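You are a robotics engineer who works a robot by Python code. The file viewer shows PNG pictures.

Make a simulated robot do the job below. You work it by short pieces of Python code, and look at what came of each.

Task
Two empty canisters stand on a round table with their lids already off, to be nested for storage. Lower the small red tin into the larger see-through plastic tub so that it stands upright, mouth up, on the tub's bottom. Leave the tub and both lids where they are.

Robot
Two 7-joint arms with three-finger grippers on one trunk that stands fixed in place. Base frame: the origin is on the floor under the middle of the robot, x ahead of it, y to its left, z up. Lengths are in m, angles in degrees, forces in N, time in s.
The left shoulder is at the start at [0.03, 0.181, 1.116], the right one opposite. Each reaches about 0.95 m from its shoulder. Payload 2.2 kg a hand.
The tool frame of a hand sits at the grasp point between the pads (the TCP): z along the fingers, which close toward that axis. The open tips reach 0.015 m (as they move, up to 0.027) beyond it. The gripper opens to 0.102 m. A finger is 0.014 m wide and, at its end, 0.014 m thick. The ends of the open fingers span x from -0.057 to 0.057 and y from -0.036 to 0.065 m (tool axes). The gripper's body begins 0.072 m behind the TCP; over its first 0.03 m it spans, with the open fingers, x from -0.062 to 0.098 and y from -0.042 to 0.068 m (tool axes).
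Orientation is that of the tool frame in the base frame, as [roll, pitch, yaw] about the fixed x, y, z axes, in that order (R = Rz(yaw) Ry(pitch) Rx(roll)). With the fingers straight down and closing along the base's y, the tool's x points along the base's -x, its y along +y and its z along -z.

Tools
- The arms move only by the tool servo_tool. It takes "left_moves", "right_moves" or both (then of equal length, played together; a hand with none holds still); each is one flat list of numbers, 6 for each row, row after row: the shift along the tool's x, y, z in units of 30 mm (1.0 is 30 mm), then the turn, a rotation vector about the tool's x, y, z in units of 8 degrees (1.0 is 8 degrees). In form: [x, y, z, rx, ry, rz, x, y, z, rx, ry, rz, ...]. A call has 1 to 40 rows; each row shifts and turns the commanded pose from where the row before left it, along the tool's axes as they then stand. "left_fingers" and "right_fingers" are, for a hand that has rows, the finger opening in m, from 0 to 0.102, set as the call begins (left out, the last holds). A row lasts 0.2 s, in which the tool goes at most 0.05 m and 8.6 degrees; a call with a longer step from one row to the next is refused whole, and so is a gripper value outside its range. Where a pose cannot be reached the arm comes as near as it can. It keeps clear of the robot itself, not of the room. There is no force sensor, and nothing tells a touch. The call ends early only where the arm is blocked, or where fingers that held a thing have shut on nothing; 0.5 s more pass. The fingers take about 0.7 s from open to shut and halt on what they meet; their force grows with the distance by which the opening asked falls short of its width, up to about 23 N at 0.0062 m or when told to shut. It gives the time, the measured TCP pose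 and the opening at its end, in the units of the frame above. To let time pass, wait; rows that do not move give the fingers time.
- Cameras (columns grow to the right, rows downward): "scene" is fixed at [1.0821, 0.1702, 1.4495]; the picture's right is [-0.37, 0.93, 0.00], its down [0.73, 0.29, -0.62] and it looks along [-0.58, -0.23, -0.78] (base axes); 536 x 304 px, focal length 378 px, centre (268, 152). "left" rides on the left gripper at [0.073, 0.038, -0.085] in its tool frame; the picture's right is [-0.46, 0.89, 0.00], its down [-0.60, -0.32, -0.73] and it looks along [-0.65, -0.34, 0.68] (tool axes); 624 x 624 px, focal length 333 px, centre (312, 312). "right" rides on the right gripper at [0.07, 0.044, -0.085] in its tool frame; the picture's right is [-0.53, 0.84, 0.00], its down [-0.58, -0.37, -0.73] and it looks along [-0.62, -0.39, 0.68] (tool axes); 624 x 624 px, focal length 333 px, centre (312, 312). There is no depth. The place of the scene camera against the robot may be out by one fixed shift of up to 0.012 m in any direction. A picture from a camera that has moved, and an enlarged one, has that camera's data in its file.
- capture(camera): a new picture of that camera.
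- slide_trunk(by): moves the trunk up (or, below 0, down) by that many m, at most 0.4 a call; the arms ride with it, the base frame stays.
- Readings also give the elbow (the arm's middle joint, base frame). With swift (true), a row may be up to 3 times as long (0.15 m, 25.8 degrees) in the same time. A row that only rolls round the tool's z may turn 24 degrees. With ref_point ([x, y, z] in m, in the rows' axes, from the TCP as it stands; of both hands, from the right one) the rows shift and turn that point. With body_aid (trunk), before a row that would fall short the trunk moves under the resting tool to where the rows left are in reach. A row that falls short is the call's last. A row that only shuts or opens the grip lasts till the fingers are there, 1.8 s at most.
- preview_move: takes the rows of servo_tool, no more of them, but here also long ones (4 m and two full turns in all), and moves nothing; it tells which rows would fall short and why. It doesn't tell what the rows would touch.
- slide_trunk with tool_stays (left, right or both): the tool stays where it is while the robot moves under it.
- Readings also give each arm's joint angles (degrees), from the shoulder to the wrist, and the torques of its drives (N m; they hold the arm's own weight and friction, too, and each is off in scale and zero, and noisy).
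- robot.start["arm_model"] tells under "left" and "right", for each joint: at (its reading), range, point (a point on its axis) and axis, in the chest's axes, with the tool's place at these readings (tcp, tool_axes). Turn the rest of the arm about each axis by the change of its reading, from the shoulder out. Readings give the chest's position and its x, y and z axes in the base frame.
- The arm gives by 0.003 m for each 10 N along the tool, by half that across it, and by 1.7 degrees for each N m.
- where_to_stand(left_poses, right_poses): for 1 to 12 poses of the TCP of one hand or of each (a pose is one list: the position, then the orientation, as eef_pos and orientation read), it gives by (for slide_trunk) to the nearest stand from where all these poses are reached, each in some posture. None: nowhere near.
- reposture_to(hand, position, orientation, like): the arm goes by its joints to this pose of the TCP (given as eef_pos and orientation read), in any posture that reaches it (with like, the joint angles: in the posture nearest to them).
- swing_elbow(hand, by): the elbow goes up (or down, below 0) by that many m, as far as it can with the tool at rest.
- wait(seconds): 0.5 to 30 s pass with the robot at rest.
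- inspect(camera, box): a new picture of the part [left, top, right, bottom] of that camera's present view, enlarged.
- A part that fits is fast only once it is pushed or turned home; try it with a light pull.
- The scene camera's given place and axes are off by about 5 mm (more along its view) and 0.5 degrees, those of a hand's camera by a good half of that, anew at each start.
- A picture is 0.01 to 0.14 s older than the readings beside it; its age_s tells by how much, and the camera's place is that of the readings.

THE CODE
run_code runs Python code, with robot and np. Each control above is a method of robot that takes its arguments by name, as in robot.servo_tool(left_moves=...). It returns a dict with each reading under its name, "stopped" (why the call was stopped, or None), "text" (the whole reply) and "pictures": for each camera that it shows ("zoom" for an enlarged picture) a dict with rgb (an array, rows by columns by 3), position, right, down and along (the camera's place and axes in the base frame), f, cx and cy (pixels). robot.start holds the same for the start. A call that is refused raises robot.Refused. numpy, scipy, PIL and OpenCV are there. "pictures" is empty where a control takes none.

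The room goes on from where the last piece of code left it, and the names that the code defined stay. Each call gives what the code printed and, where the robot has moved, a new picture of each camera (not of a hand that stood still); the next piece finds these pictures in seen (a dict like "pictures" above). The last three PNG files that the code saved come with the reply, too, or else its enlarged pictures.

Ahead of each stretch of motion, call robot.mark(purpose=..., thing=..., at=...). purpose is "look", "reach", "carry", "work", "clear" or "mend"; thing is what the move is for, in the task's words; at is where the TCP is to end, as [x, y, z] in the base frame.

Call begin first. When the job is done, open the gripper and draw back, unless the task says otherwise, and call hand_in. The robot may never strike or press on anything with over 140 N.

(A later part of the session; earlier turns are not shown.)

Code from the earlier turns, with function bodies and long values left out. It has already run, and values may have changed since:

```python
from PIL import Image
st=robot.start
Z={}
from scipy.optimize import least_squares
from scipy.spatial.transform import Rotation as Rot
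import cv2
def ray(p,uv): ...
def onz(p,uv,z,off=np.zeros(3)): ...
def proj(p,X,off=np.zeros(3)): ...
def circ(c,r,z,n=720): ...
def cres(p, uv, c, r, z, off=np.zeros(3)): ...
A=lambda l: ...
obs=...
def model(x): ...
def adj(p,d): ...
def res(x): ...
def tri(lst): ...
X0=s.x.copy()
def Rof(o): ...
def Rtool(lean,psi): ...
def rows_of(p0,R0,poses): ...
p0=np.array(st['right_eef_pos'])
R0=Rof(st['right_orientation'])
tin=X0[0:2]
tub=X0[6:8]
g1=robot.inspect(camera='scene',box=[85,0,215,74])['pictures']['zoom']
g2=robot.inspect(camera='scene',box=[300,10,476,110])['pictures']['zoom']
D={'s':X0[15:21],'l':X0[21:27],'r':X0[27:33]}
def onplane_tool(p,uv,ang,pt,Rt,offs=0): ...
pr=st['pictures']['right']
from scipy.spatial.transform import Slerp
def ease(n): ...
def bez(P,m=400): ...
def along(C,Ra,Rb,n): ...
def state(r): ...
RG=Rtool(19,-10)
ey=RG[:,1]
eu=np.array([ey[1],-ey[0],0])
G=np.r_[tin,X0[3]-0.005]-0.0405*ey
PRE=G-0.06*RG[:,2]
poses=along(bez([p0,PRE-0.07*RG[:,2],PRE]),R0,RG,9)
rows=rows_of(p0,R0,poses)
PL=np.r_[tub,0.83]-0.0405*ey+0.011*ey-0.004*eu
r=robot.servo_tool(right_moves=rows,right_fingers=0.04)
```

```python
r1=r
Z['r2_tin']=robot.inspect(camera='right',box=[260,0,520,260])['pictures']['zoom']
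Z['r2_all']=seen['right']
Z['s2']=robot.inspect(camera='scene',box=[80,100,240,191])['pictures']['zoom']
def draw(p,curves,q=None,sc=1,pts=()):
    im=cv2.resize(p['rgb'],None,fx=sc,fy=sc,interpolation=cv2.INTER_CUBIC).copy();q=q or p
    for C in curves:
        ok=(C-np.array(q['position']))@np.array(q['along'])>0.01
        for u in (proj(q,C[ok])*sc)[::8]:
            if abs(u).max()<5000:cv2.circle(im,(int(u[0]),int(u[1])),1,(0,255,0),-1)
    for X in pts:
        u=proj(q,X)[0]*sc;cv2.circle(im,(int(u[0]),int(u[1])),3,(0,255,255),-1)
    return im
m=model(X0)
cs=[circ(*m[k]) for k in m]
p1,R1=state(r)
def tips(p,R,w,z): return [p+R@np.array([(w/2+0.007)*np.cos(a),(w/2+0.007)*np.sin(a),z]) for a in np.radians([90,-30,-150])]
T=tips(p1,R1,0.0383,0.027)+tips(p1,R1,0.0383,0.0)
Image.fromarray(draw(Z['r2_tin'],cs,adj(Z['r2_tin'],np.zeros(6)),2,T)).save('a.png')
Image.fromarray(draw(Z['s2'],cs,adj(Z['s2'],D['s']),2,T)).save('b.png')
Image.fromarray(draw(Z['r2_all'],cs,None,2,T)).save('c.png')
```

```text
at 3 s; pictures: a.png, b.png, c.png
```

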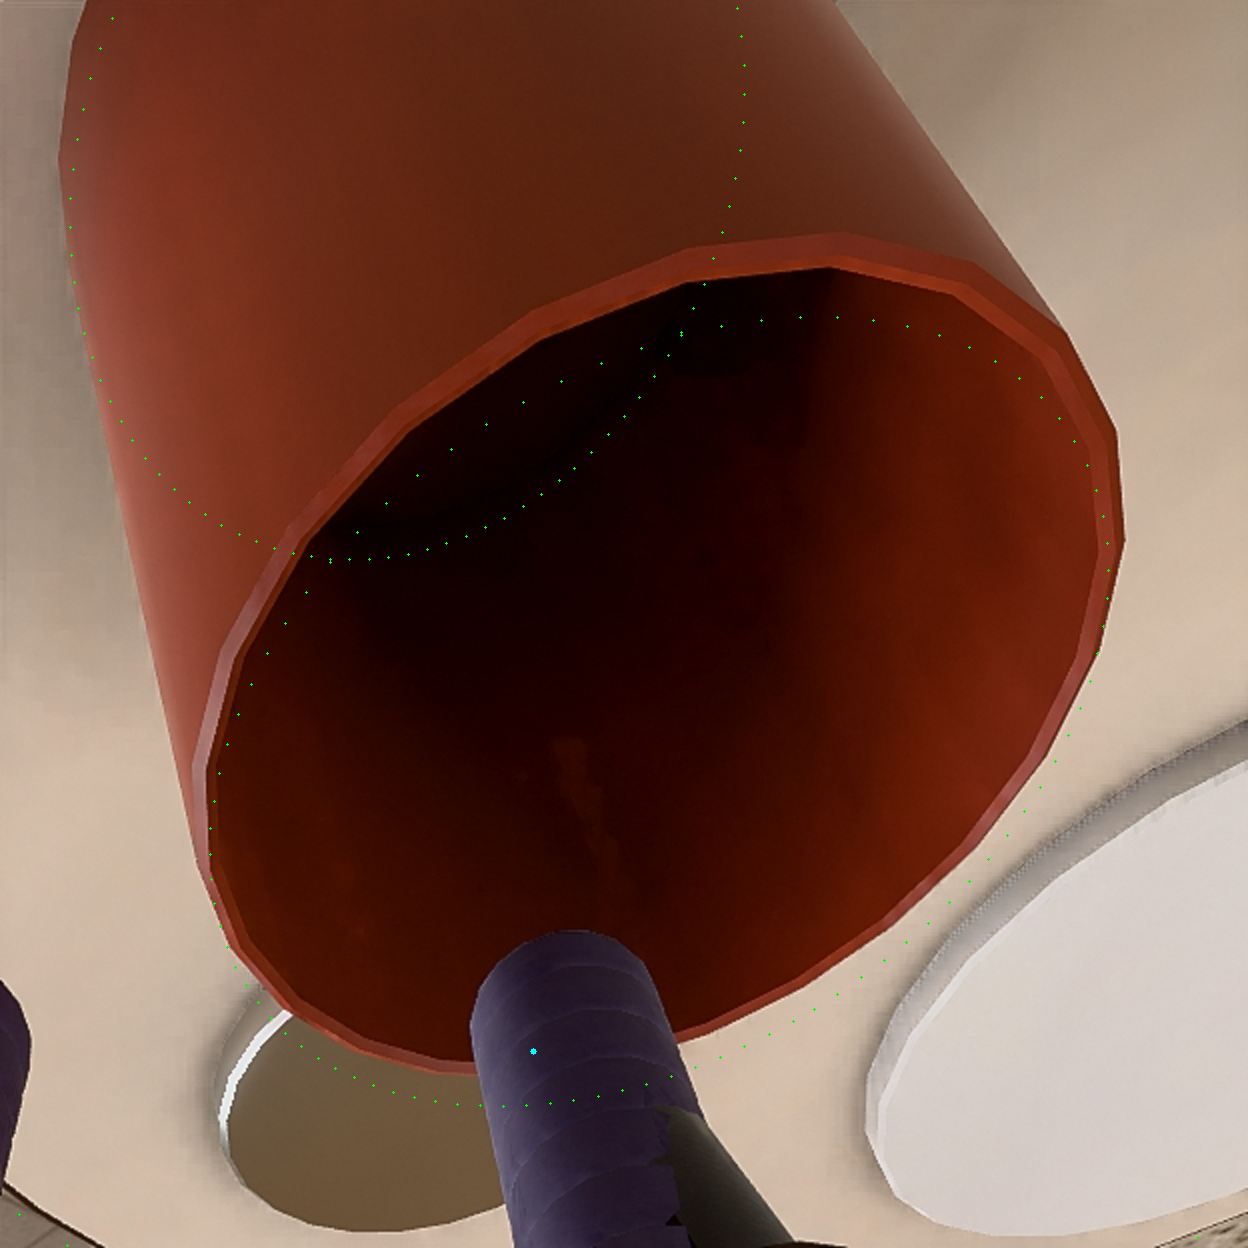

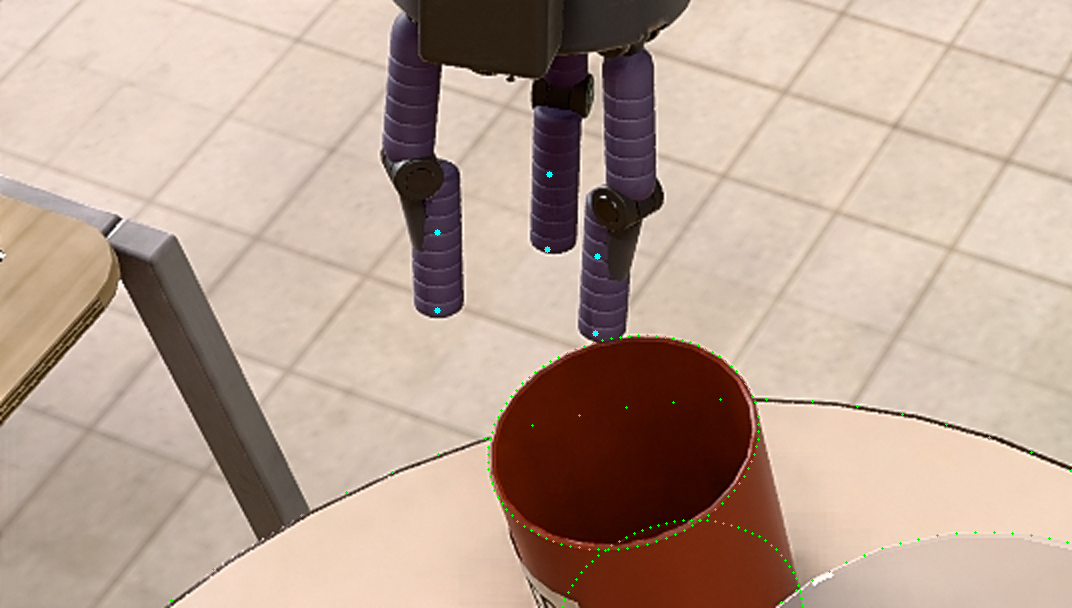

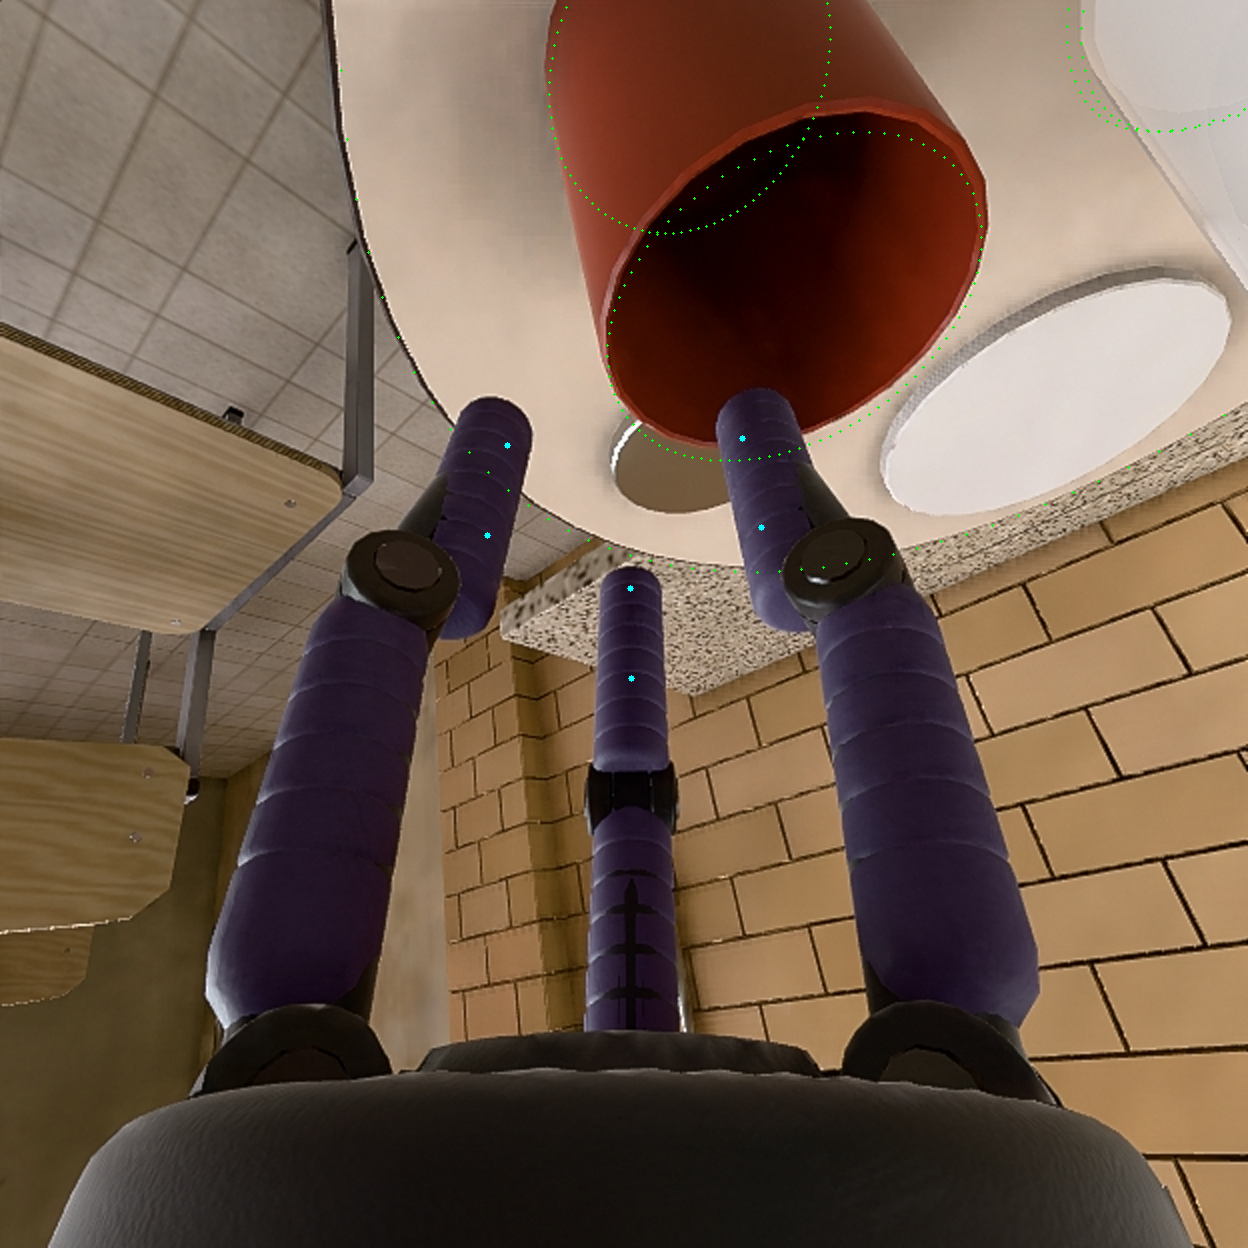

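```python
obs2=obs+[
('r2_tin','tin_top',A([(192,768),(221,650),(289,528),(394,406),(530,310),(688,248),(842,231),(972,261),(1066,333),(1117,432),(1125,541),(1100,653),(1048,757),(977,847),(893,925),(803,989),(708,1035),(440,1074),(357,1053),(286,1010),(229,947),(197,865)])/2),
('r2_tin','tin_bot',A([(58,160),(72,42),(86,2)])/2),
('r2_all','table',A([(333,5),(338,100),(357,205),(395,325),(445,410),(540,505),(640,550),(740,566),(920,547),(1040,505),(1150,453),(1240,402)])/2),
('r2_all','tub_bot',A([(1082,5),(1081,40),(1095,75)])/2),
]
obs2=[(c,n,(uv[:12] if c=='l_all' else uv)) for c,n,uv in obs2]
Z['s_g1']=g1;Z['s_g2']=g2
pl0=np.array(st['left_eef_pos']);Rl0=Rof(st['left_orientation'])
# fingertip end centres (A,B,C) seen by scene camera
fobs=[('s2',p1,R1,0.0383,0.027,{0:(602,333),1:(553,246),2:(438,310)},2),
      ('s_g1',p0,R0,0.0995,0.0155,{0:(765,478),1:(575,290),2:(351,510)},2),
      ('s_g2',pl0,Rl0,0.1001,0.0155,{0:(645,1119-608),2:(339,1149-608)},2)]
def adjc(p,d):
    B=np.c_[p['right'],p['down'],p['along']]
    return adj(p,np.r_[B@d[:3],B@d[3:]])
def res2(x):
    m=model(x);out=[]
    D={'s':x[15:21],'l':x[21:27],'r':x[27:33]}
    for cam,n,uv in obs2:
        out.append(cres(adjc(Z[cam],D[cam[0]]),uv,*m[n])/(3 if n=='table' else (2 if cam[:2]=='r2' else 1)))
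    for cam,p,R,w,z,d,sc in fobs:
        T=tips(p,R,w+2*x[33],z)
        for k,uv in d.items():
            out.append((proj(adjc(Z[cam],D['s']),T[k])[0]-np.array(uv)/sc)/Z[cam]['f']*1000/2)
    out.append(x[15:18]/0.008);out.append(x[18:21]/0.007)
    for k in(21,27):out.append(x[k:k+3]/0.003);out.append(x[k+3:k+6]/0.005)
    out.append([x[33]/0.002])
    return np.concatenate(out)
s=least_squares(res2,np.r_[X0[:15],np.zeros(19)],x_scale=0.01,loss='soft_l1',f_scale=1.5)
for k,v in model(s.x).items():print(k,v)
print(s.x[15:33].reshape(3,6),s.x[33]);print(np.sqrt(np.mean(s.fun**2)))
print(np.sqrt(np.diag(np.linalg.inv(s.jac.T@s.jac)))[:15])
X1=s.x.copy();i=0
for cam,n,uv in obs2:
    print(cam,n,np.round(s.fun[i:i+len(uv)],1));i+=len(uv)
print(np.round(s.fun[i:],1))
inn=onz(adjc(Z['r2_tin'],X1[27:33]),A([(687,283),(830,267),(953,295),(1042,360),(1092,449),(1098,550),(540,340),(410,432)])/2,X1[3]-0.001)
print(np.linalg.norm(inn[:,:2]-X1[:2],axis=1))
```

```text
tin_top (array([ 0.7234, -0.1639]), np.float64(0.03990526900075542), np.float64(0.8290022124164933))
tin_bot (array([ 0.7234, -0.1639]), np.float64(0.039805061061291835), np.float64(0.7301115687097299))
tub_top (array([ 0.7997, -0.0109]), np.float64(0.07423042091364437), np.float64(0.8587676234676112))
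tub_bot (array([ 0.7997, -0.0109]), np.float64(0.06526549595925013), np.float64(0.7301115687097299))
tub_in (array([ 0.7997, -0.0109]), np.float64(0.06326549595925013), np.float64(0.7348427743994844))
table (array([ 0.8488, -0.1002]), np.float64(0.23102649676584697), np.float64(0.7301115687097299))
[[ 0.0043  0.0057  0.0167  0.005   0.0067 -0.0099]
 [ 0.0006 -0.0033 -0.0006 -0.0013  0.0021  0.0044]
 [-0.0003  0.0002  0.0051 -0.0038 -0.0025 -0.0042]] 0.0008845865559207335
0.8068124238624593
[0.0011 0.0012 0.0002 0.0019 0.0003 0.0022 0.001  0.001  0.0003 0.0018 0.0004 0.0025 0.0013 0.0012 0.0008]
s_tin tin_top [-0.8 -1.  -1.3 -0.5 -0.2 -0.2 -0.3 -0.4 -0.4 -0.7 -0.7 -0.4 -0.8 -0.1 -0.4  0.1  0.1 -0.5]
s_tin tin_bot [-0.3  0.2 -0.3 -0.   0.2 -0.   0.3  0.2  0.3]
s_tub tub_top [ 0.   0.3  1.5  0.9  0.3  0.4 -0.2 -0.1  0.  -0.  -0.4  0.3  1.   0.7  0.3 -0.5 -0.6  0.2  1.3  0.8 -1.5 -0.7]
s_tub tub_bot [-0.2  0.4  0.1 -0.4 -0.3 -0.6  0.7  0.7]
s_tub tub_in [-1.   0.1  0.8  0.6  0.1 -0.6 -0.2 -0.8]
l_tin tin_top [-1.3  0.3  0.2 -0.   0.4  1.   1.  -1.  -0.4  1.1  0.6  0.7  1.3  0.7  0.2 -1. ]
l_tin tin_bot [-0.2  0.6  0.   0.3  0.  -0.6 -0.3  0. ]
l_tub tub_top [-1.   0.2  0.3  0.2 -0.1 -3.6 -2.1 -0.3  1.   0.4  0.2  0.  -0.1 -0.8 -0.8 -2.1]
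l_tub tub_bot [ 0.8  2.2  1.4  0.2 -0.1 -0.8 -1.3 -0.6]
r_tin tin_top [-1.7  0.4 -0.   0.5 -0.2  0.3 -1.6 -0.3 -0.2]
r_tin tin_bot [-0.8  0.4  0.3  0.4  0.1  0.4]
l_all table [ 0.3  1.4  0.8  0.   0.6  1.   0.8 -0.  -0.7 -1.2 -0.6  3.1]
r_all table [-0.7 -0.9  0.1  1.1  1.  -1.1 -2.6 -1.  -2.4 -1.2]
s_full table [ 0.8  1.3  0.6  0.6  0.4 -0.2  0.2 -1.  -1.7 -0.2  1.2]
r2_tin tin_top [ 0.1  0.1 -0.2  0.9  0.9  0.4  0.3  0.1 -0.3 -0.2 -0.1  0.4  0.7  0.3  0.1  0.7  0.5  0.3  0.4 -0.1  0.3  0.2]
r2_tin tin_bot [-0.  -0.1 -1.1]
r2_all table [-0.7  0.5 -0.   0.5 -0.5  0.2 -0.   0.6  2.1  1.   0.1 -0.7]
r2_all tub_bot [-1.3  1.2 -0.3]
[-0.6 -0.  -0.5  0.  -0.4 -0.2 -0.1  0.2 -0.1  0.4  0.2  0.3  0.3  0.5  0.5  0.3  0.5  0.7  2.1  0.7  1.  -1.4  0.2 -1.1 -0.2 -0.3  0.4  0.9 -0.1
  0.1  1.7 -0.8 -0.5 -0.8  0.4]
[0.0373 0.0374 0.0376 0.0379 0.0383 0.0382 0.0373 0.0373]
at 3 s; pictures: none, as the robot has not moved
```

```python
tin=X1[0:2];tub=X1[6:8]
G=np.r_[tin,X1[3]-0.005]-0.0405*ey-0.003*eu
rows=rows_of(p1,R1,along(bez([p1,G]),R1,R1,5))
robot.mark(purpose='reach',thing='small red tin',at=[float(v) for v in G])
r=robot.servo_tool(right_moves=rows)
p2,R2=state(r);print(G,p2,r['right_orientation'],r['right_gripper_width'],r['stopped'],r['right_joint torques'])
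Z['s3']=robot.inspect(camera='scene',box=[90,120,250,211])['pictures']['zoom']
Z['r3']=robot.capture(camera='right')['pictures']['right']
m=model(X1);cs=[circ(*m[k]) for k in m]
Image.fromarray(draw(Z['s3'],cs,adjc(Z['s3'],X1[15:21]),2)).save('a.png')
Image.fromarray(draw(Z['r3'],cs,adjc(Z['r3'],X1[27:33]),2)).save('b.png')
```

```text
[ 0.7134 -0.2033  0.824 ] [ 0.7142 -0.204   0.8229] [179.9, 18.9, 170.0] 0.0383 None [-7.62, -26.39, -20.16, -8.1, -0.31, -0.52, -0.3]
at 5 s; pictures: scene, right, a.png, b.png
```

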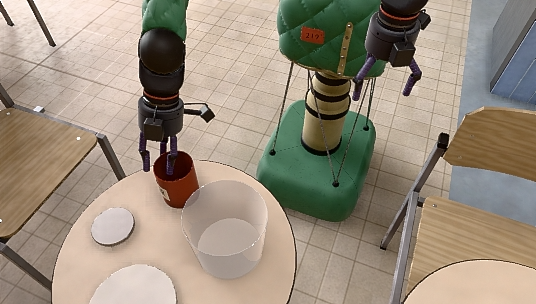

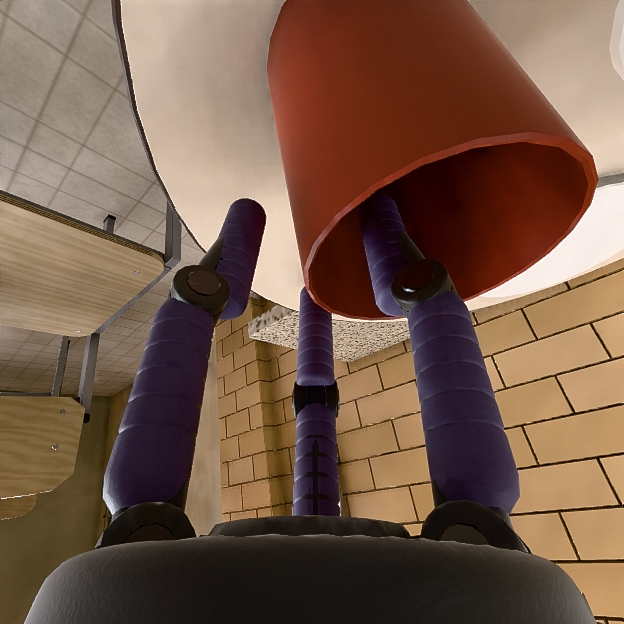

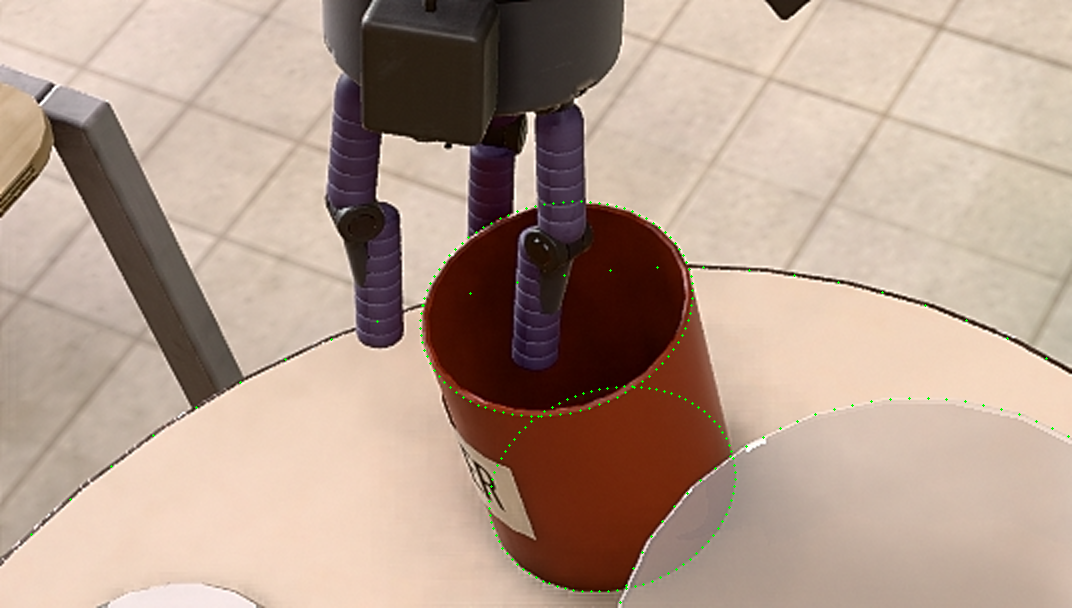

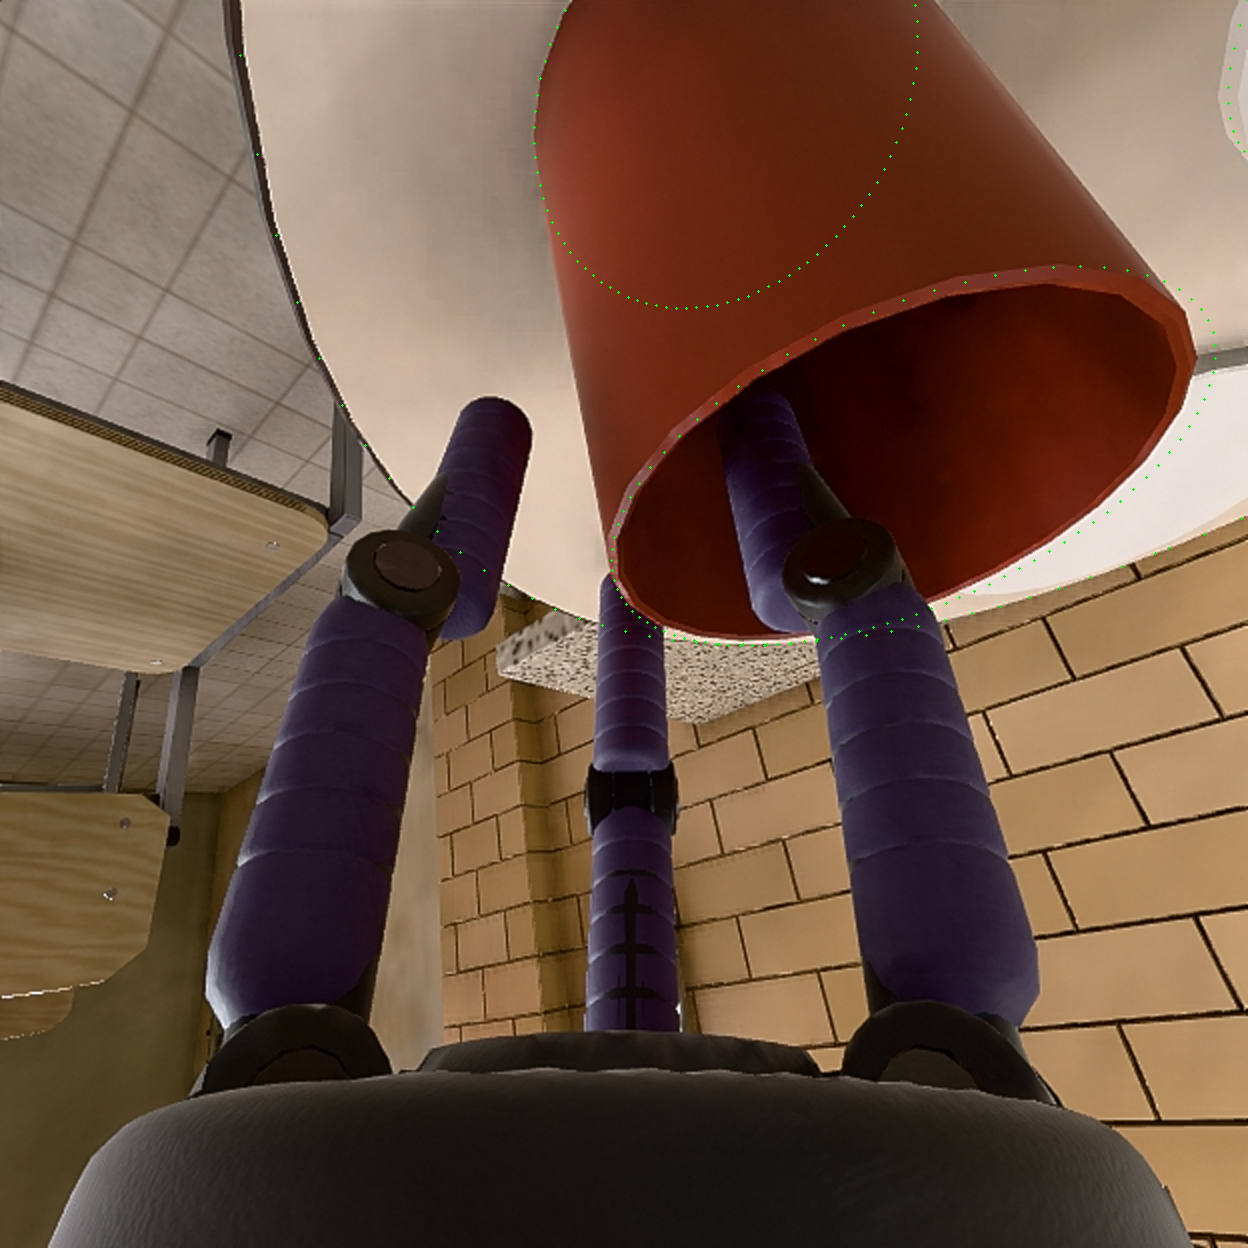

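```python
r=robot.servo_tool(right_moves=[0]*6,right_fingers=0.0)
p3,R3=state(r);print(p3,r['right_orientation'],r['right_gripper_width'],r['stopped'],r['right_joint torques'],r['time_s'])
Z['s4']=robot.inspect(camera='scene',box=[90,120,250,211])['pictures']['zoom']
Z['r4']=robot.capture(camera='right')['pictures']['right']
Image.fromarray(draw(Z['s4'],cs,adjc(Z['s4'],X1[15:21]),2)).save('a.png')
Image.fromarray(draw(Z['r4'],cs,adjc(Z['r4'],X1[27:33]),2)).save('b.png')
Z['l4']=robot.inspect(camera='left',box=[125,340,275,490])['pictures']['zoom']
Image.fromarray(draw(Z['l4'],cs,adjc(Z['l4'],X1[21:27]),1)).save('c.png')
```

```text
[ 0.7138 -0.2039  0.8229] [179.9, 18.9, 170.0] 0.0067 None [-7.97, -26.89, -20.69, -8.42, -0.25, -0.57, -0.3] 5.4
at 5 s; pictures: scene, right, a.png, b.png, c.png
```

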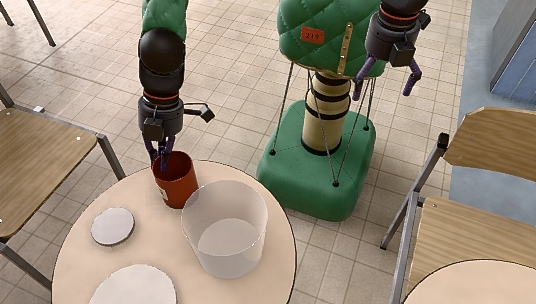

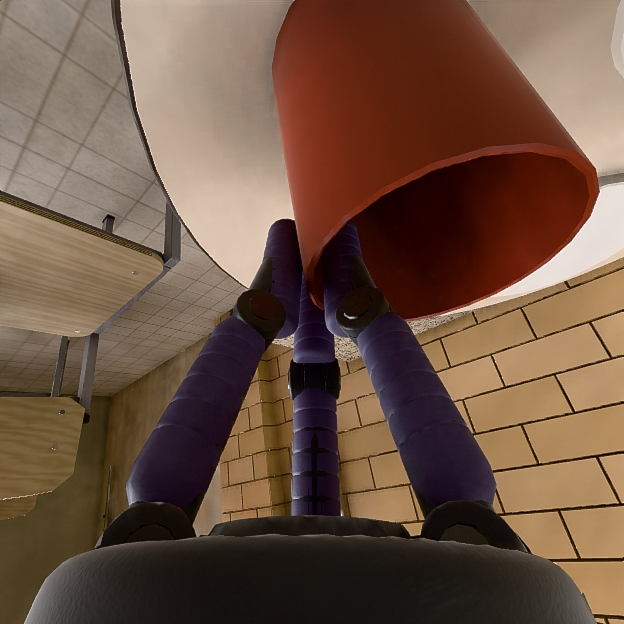

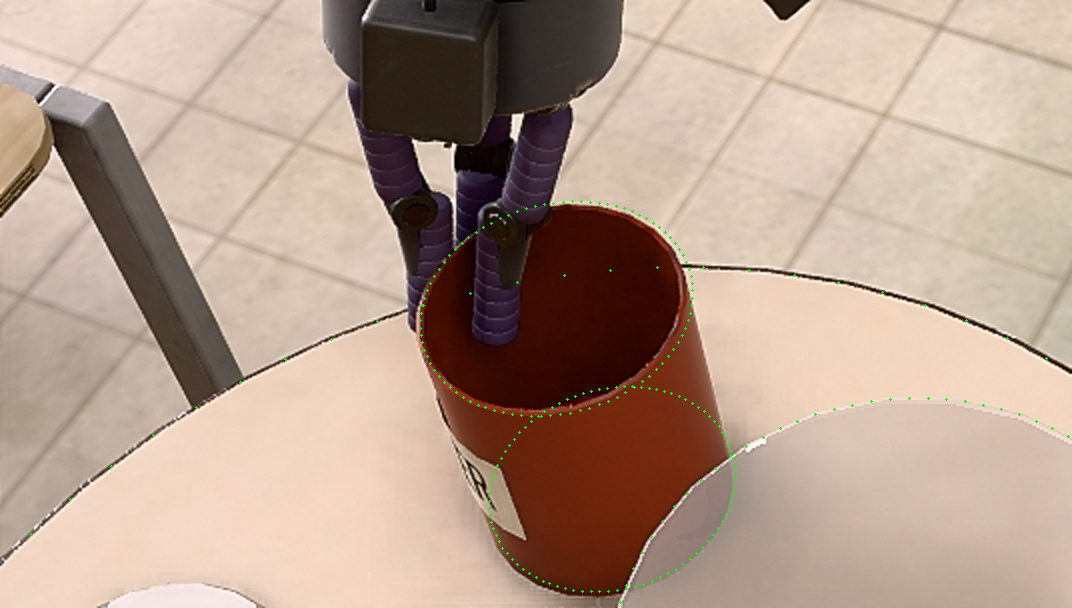

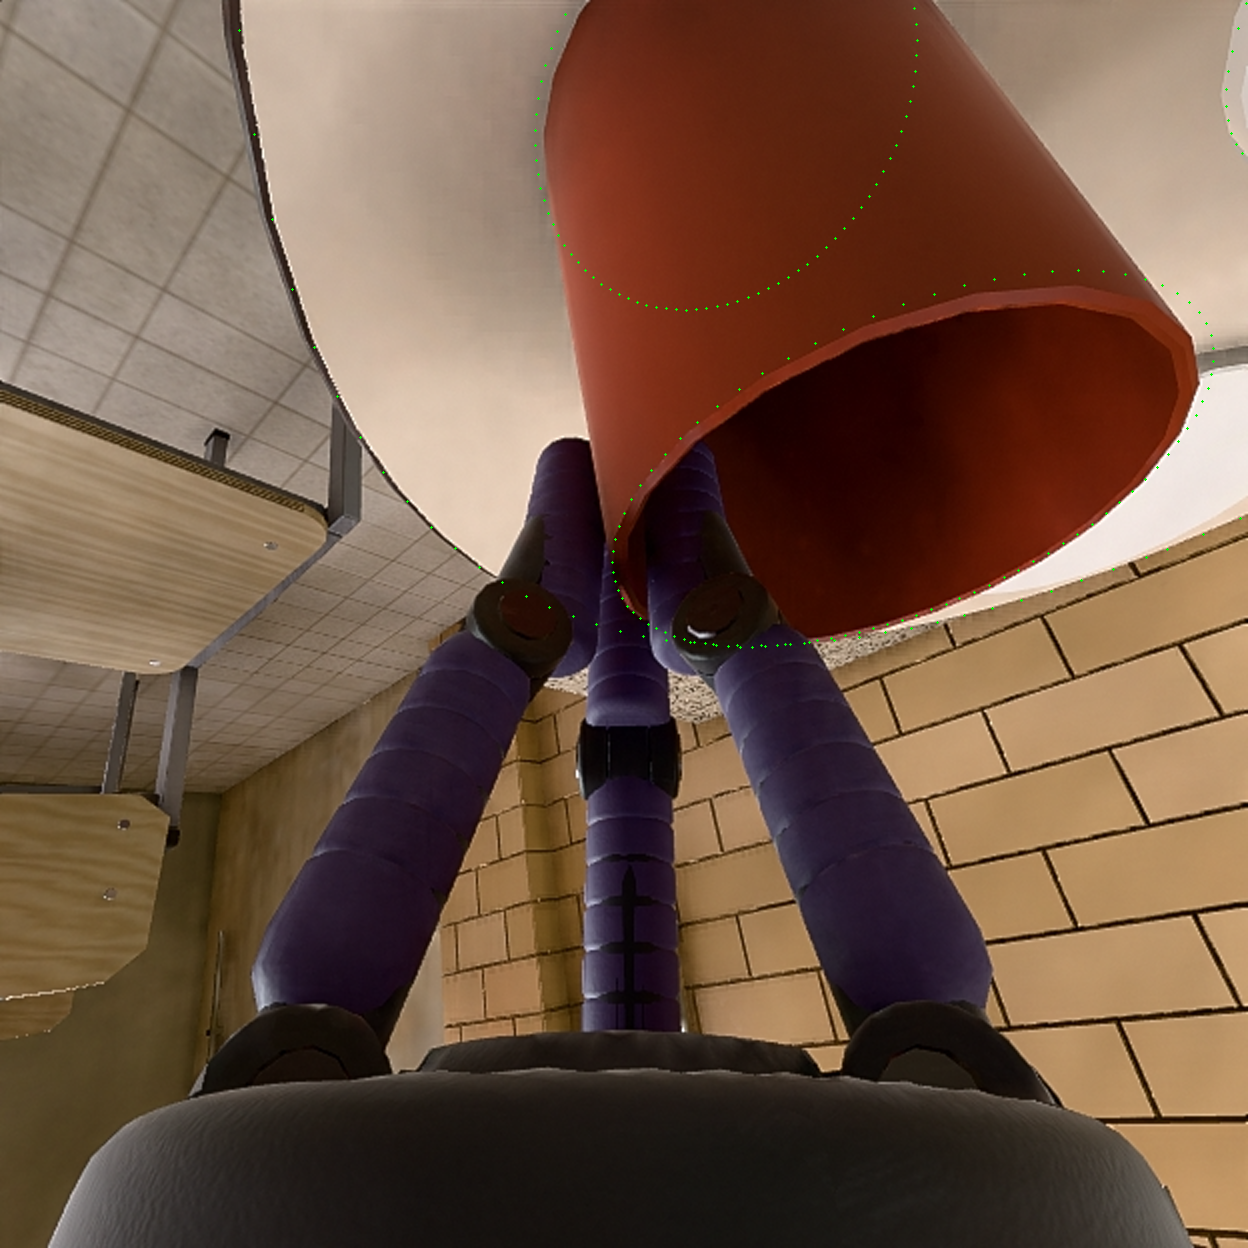

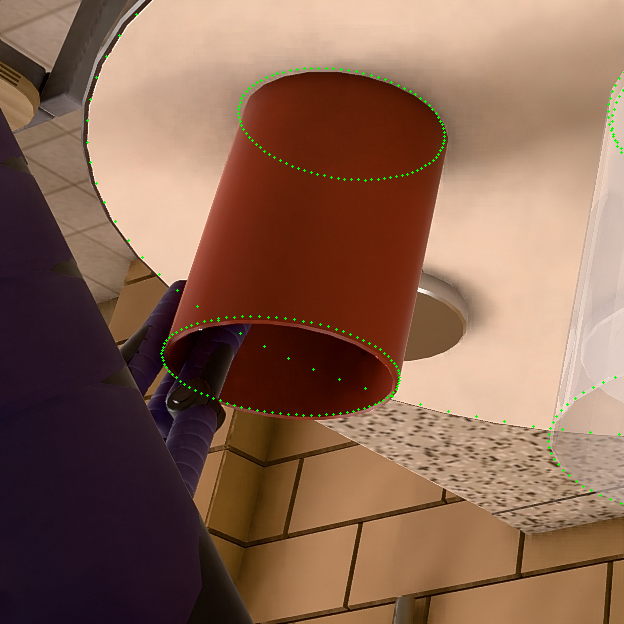

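```python
off=np.r_[tin+[0.0015,-0.0005],0]-np.r_[p3[:2],0]   # tin axis from TCP
goal=np.r_[tub,0]+0.010*ey-0.003*eu
H=goal-off+[0,0,0.978]
C=bez([p3,p3+[0,0,0.13],p3+[0,0,0.19],H+[-0.02,-0.045,0.025],H])
poses=along(C,R3,R3,15)
for p,_ in poses: print(np.round(p,3), 'side gap %.3f'%(np.linalg.norm((p+off)[:2]-tub)-0.114),'over rim %.3f'%(p[2]-0.093-0.859))
rows=rows_of(p3,R3,poses)
t=robot.preview_move(right_moves=rows)['text'];print(t)
if 'every row' in t:
    robot.mark(purpose='carry',thing='small red tin',at=[float(H[0]),float(H[1]),0.827])
    r=robot.servo_tool(right_moves=rows)
    p4,R4=state(r);print(H,r['text'],r['stopped'])
    Z['s5']=robot.inspect(camera='scene',box=[90,125,330,261])['pictures']['zoom']
    Z['r5']=robot.capture(camera='right')['pictures']['right']
    Z['l5']=robot.inspect(camera='left',box=[215,335,415,535])['pictures']['zoom']
    d=p4-p3+[0.0015,-0.0005,0]
    cs2=[cs[0]+d,cs[1]+d]+cs[2:]
    Image.fromarray(draw(Z['s5'],cs2,adjc(Z['s5'],X1[15:21]),2)).save('a.png')
    Image.fromarray(draw(Z['r5'],cs2,adjc(Z['r5'],X1[27:33]),2)).save('b.png')
    Image.fromarray(draw(Z['l5'],cs2,adjc(Z['l5'],X1[21:27]),1)).save('c.png')
```

```text
[ 0.714 -0.204  0.826] side gap 0.057 over rim -0.126
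[ 0.714 -0.204  0.836] side gap 0.057 over rim -0.116
[ 0.714 -0.204  0.853] side gap 0.057 over rim -0.099
[ 0.714 -0.203  0.875] side gap 0.056 over rim -0.077
[ 0.715 -0.202  0.901] side gap 0.054 over rim -0.051
[ 0.717 -0.197  0.93 ] side gap 0.049 over rim -0.022
[ 0.722 -0.185  0.959] side gap 0.036 over rim 0.007
[ 0.732 -0.164  0.982] side gap 0.013 over rim 0.030
[ 0.744 -0.136  0.992] side gap -0.017 over rim 0.040
[ 0.756 -0.109  0.994] side gap -0.047 over rim 0.042
[ 0.767 -0.085  0.992] side gap -0.073 over rim 0.040
[ 0.776 -0.066  0.988] side gap -0.094 over rim 0.036
[ 0.782 -0.051  0.983] side gap -0.108 over rim 0.031
[ 0.786 -0.043  0.979] side gap -0.106 over rim 0.027
[ 0.787 -0.04   0.978] side gap -0.104 over rim 0.026
every row is in reach
[ 0.7874 -0.0399  0.978 ] time_s: 8.9
left_eef_pos: [0.4665, 0.1652, 0.9512]
left_orientation: [179.9, -0.1, 179.9]
left_gripper_width: 0.1001
left_joint angles: [-5.2, 20.3, 12.1, 111.0, -30.4, 42.5, 28.8]
left_joint torques: [-2.8, -17.22, -9.94, -8.25, -0.08, 0.05, -0.04]
left_elbow: [0.2255, 0.2704, 1.4153]
right_eef_pos: [0.7888, -0.0391, 0.9795]
right_orientation: [-179.7, 18.9, 170.0]
right_gripper_width: 0.0064
right_joint angles: [-14.4, 67.6, 2.8, 38.0, -30.7, 61.2, 33.5]
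right_joint torques: [-9.36, -32.21, -24.39, -10.31, -0.34, -0.89, -0.25]
right_elbow: [0.3818, -0.133, 1.2383]
right joints allow a turn about the tool's z of: [140.0, -200.0]
trunk travel left (down, up): [-0.2, 0.34]
chest position: [0.0047, 0.0013, 1.1136]
chest axes: [[1.0, 0.0, -0.0042], [0.0, 1.0, -0.0007], [0.0042, 0.0007, 1.0]] None
at 9 s; pictures: scene, right, a.png, b.png, c.png
```

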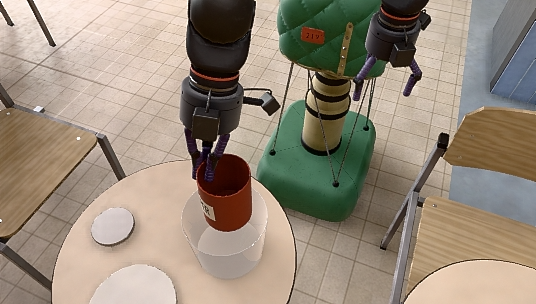

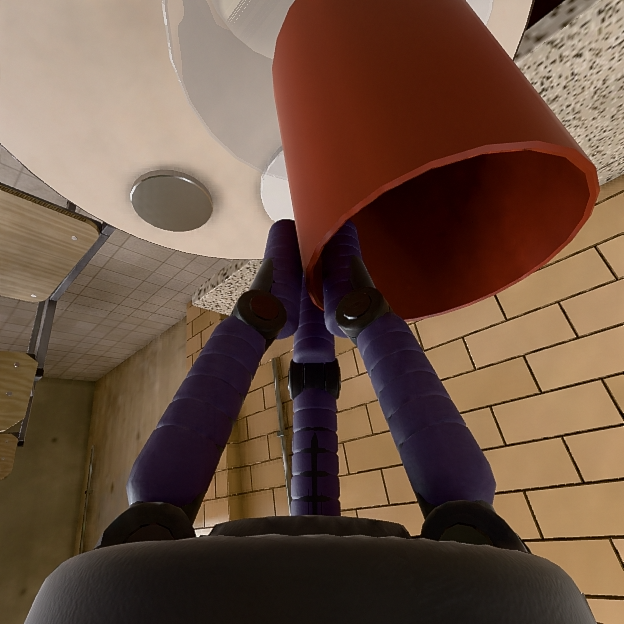

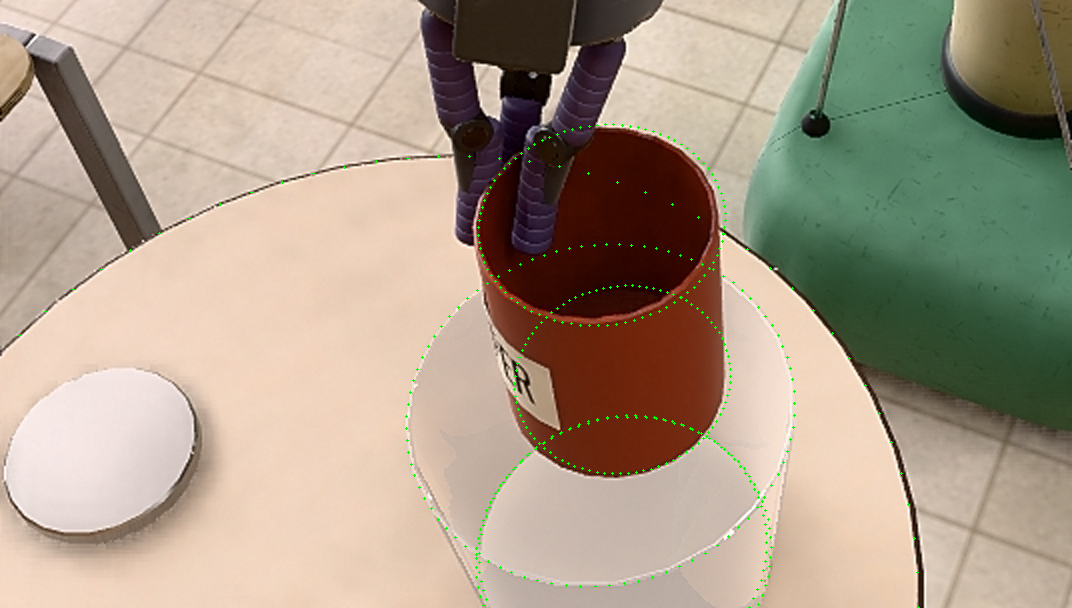

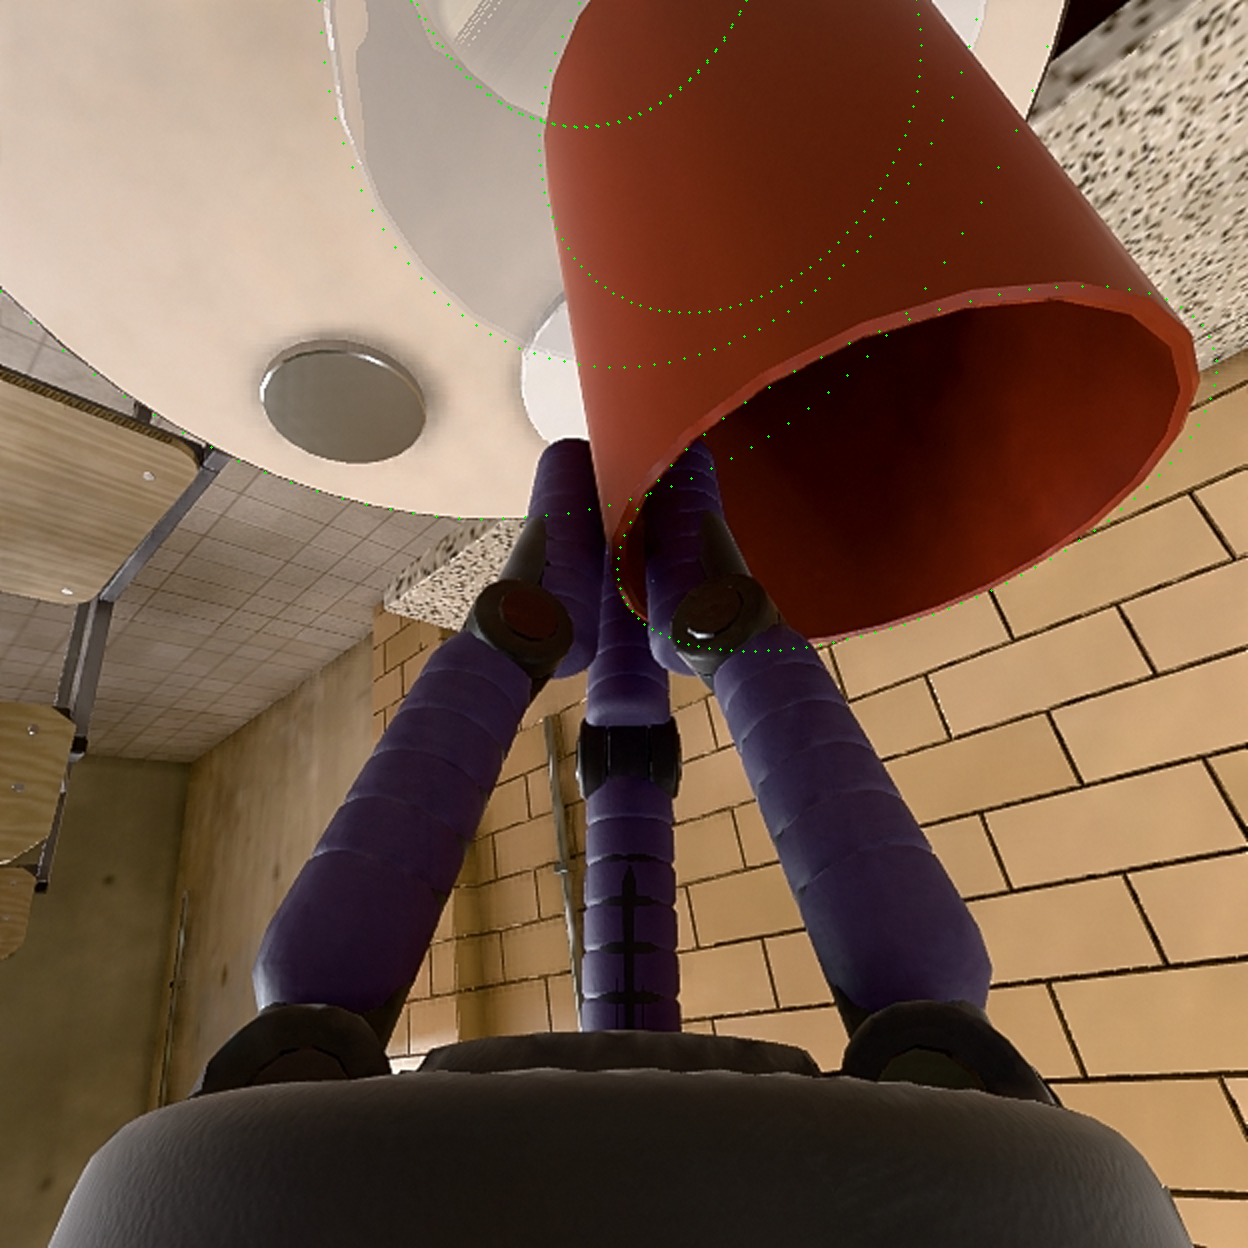

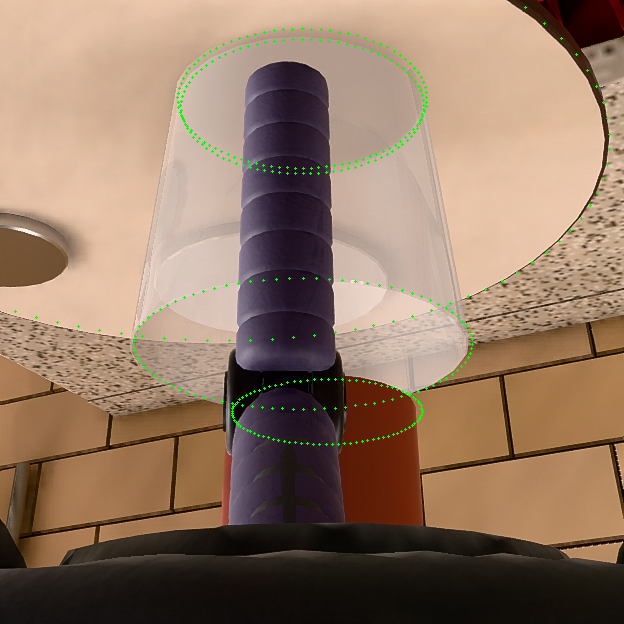

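```python
PL=np.r_[p4[:2]+[-0.0015,0.0015],0.8268]
rows=rows_of(p4,R4,along(bez([p4,PL]),R4,R4,12))
t=robot.preview_move(right_moves=rows)['text'];print(t)
if 'every row' in t:
    robot.mark(purpose='carry',thing='small red tin',at=[float(v) for v in PL])
    r=robot.servo_tool(right_moves=rows)
    p5,R5=state(r);print(PL,r['text'],r['stopped'])
    Z['s6']=robot.inspect(camera='scene',box=[128,174,322,284])['pictures']['zoom']
    Z['r6']=robot.capture(camera='right')['pictures']['right']
    Z['l6']=robot.inspect(camera='left',box=[225,335,395,505])['pictures']['zoom']
    d=p5-p3+[0.0015,-0.0005,0]
    cs2=[cs[0]+d,cs[1]+d]+cs[2:]
    Image.fromarray(draw(Z['s6'],cs2,adjc(Z['s6'],X1[15:21]),2)).save('a.png')
    Image.fromarray(draw(Z['r6'],cs2,adjc(Z['r6'],X1[27:33]),2)).save('b.png')
    Image.fromarray(draw(Z['l6'],[],adjc(Z['l6'],X1[21:27]),2)).save('c.png')
```

```text
every row is in reach
[ 0.7873 -0.0376  0.8268] time_s: 11.7
left_eef_pos: [0.4663, 0.1652, 0.9513]
left_orientation: [179.9, -0.1, 179.9]
left_gripper_width: 0.1001
left_joint angles: [-5.2, 20.3, 12.1, 111.0, -30.4, 42.5, 28.8]
left_joint torques: [-2.79, -16.89, -9.77, -8.33, -0.11, 0.01, -0.03]
left_elbow: [0.2273, 0.2713, 1.4162]
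right_eef_pos: [0.7857, -0.0362, 0.8275]
right_orientation: [-179.8, 18.8, 170.0]
right_gripper_width: 0.0064
right_joint angles: [-10.4, 77.2, 7.2, 35.5, -34.4, 49.6, 37.3]
right_joint torques: [-8.65, -30.56, -22.48, -9.33, -0.24, -0.6, -0.3]
right_elbow: [0.3928, -0.127, 1.1581]
right joints allow a turn about the tool's z of: [140.0, -210.0]
trunk travel left (down, up): [-0.2, 0.34]
chest position: [0.0044, 0.0013, 1.1137]
chest axes: [[1.0, 0.0, -0.004], [0.0, 1.0, -0.0007], [0.004, 0.0007, 1.0]] None
at 12 s; pictures: scene, right, a.png, b.png, c.png
```

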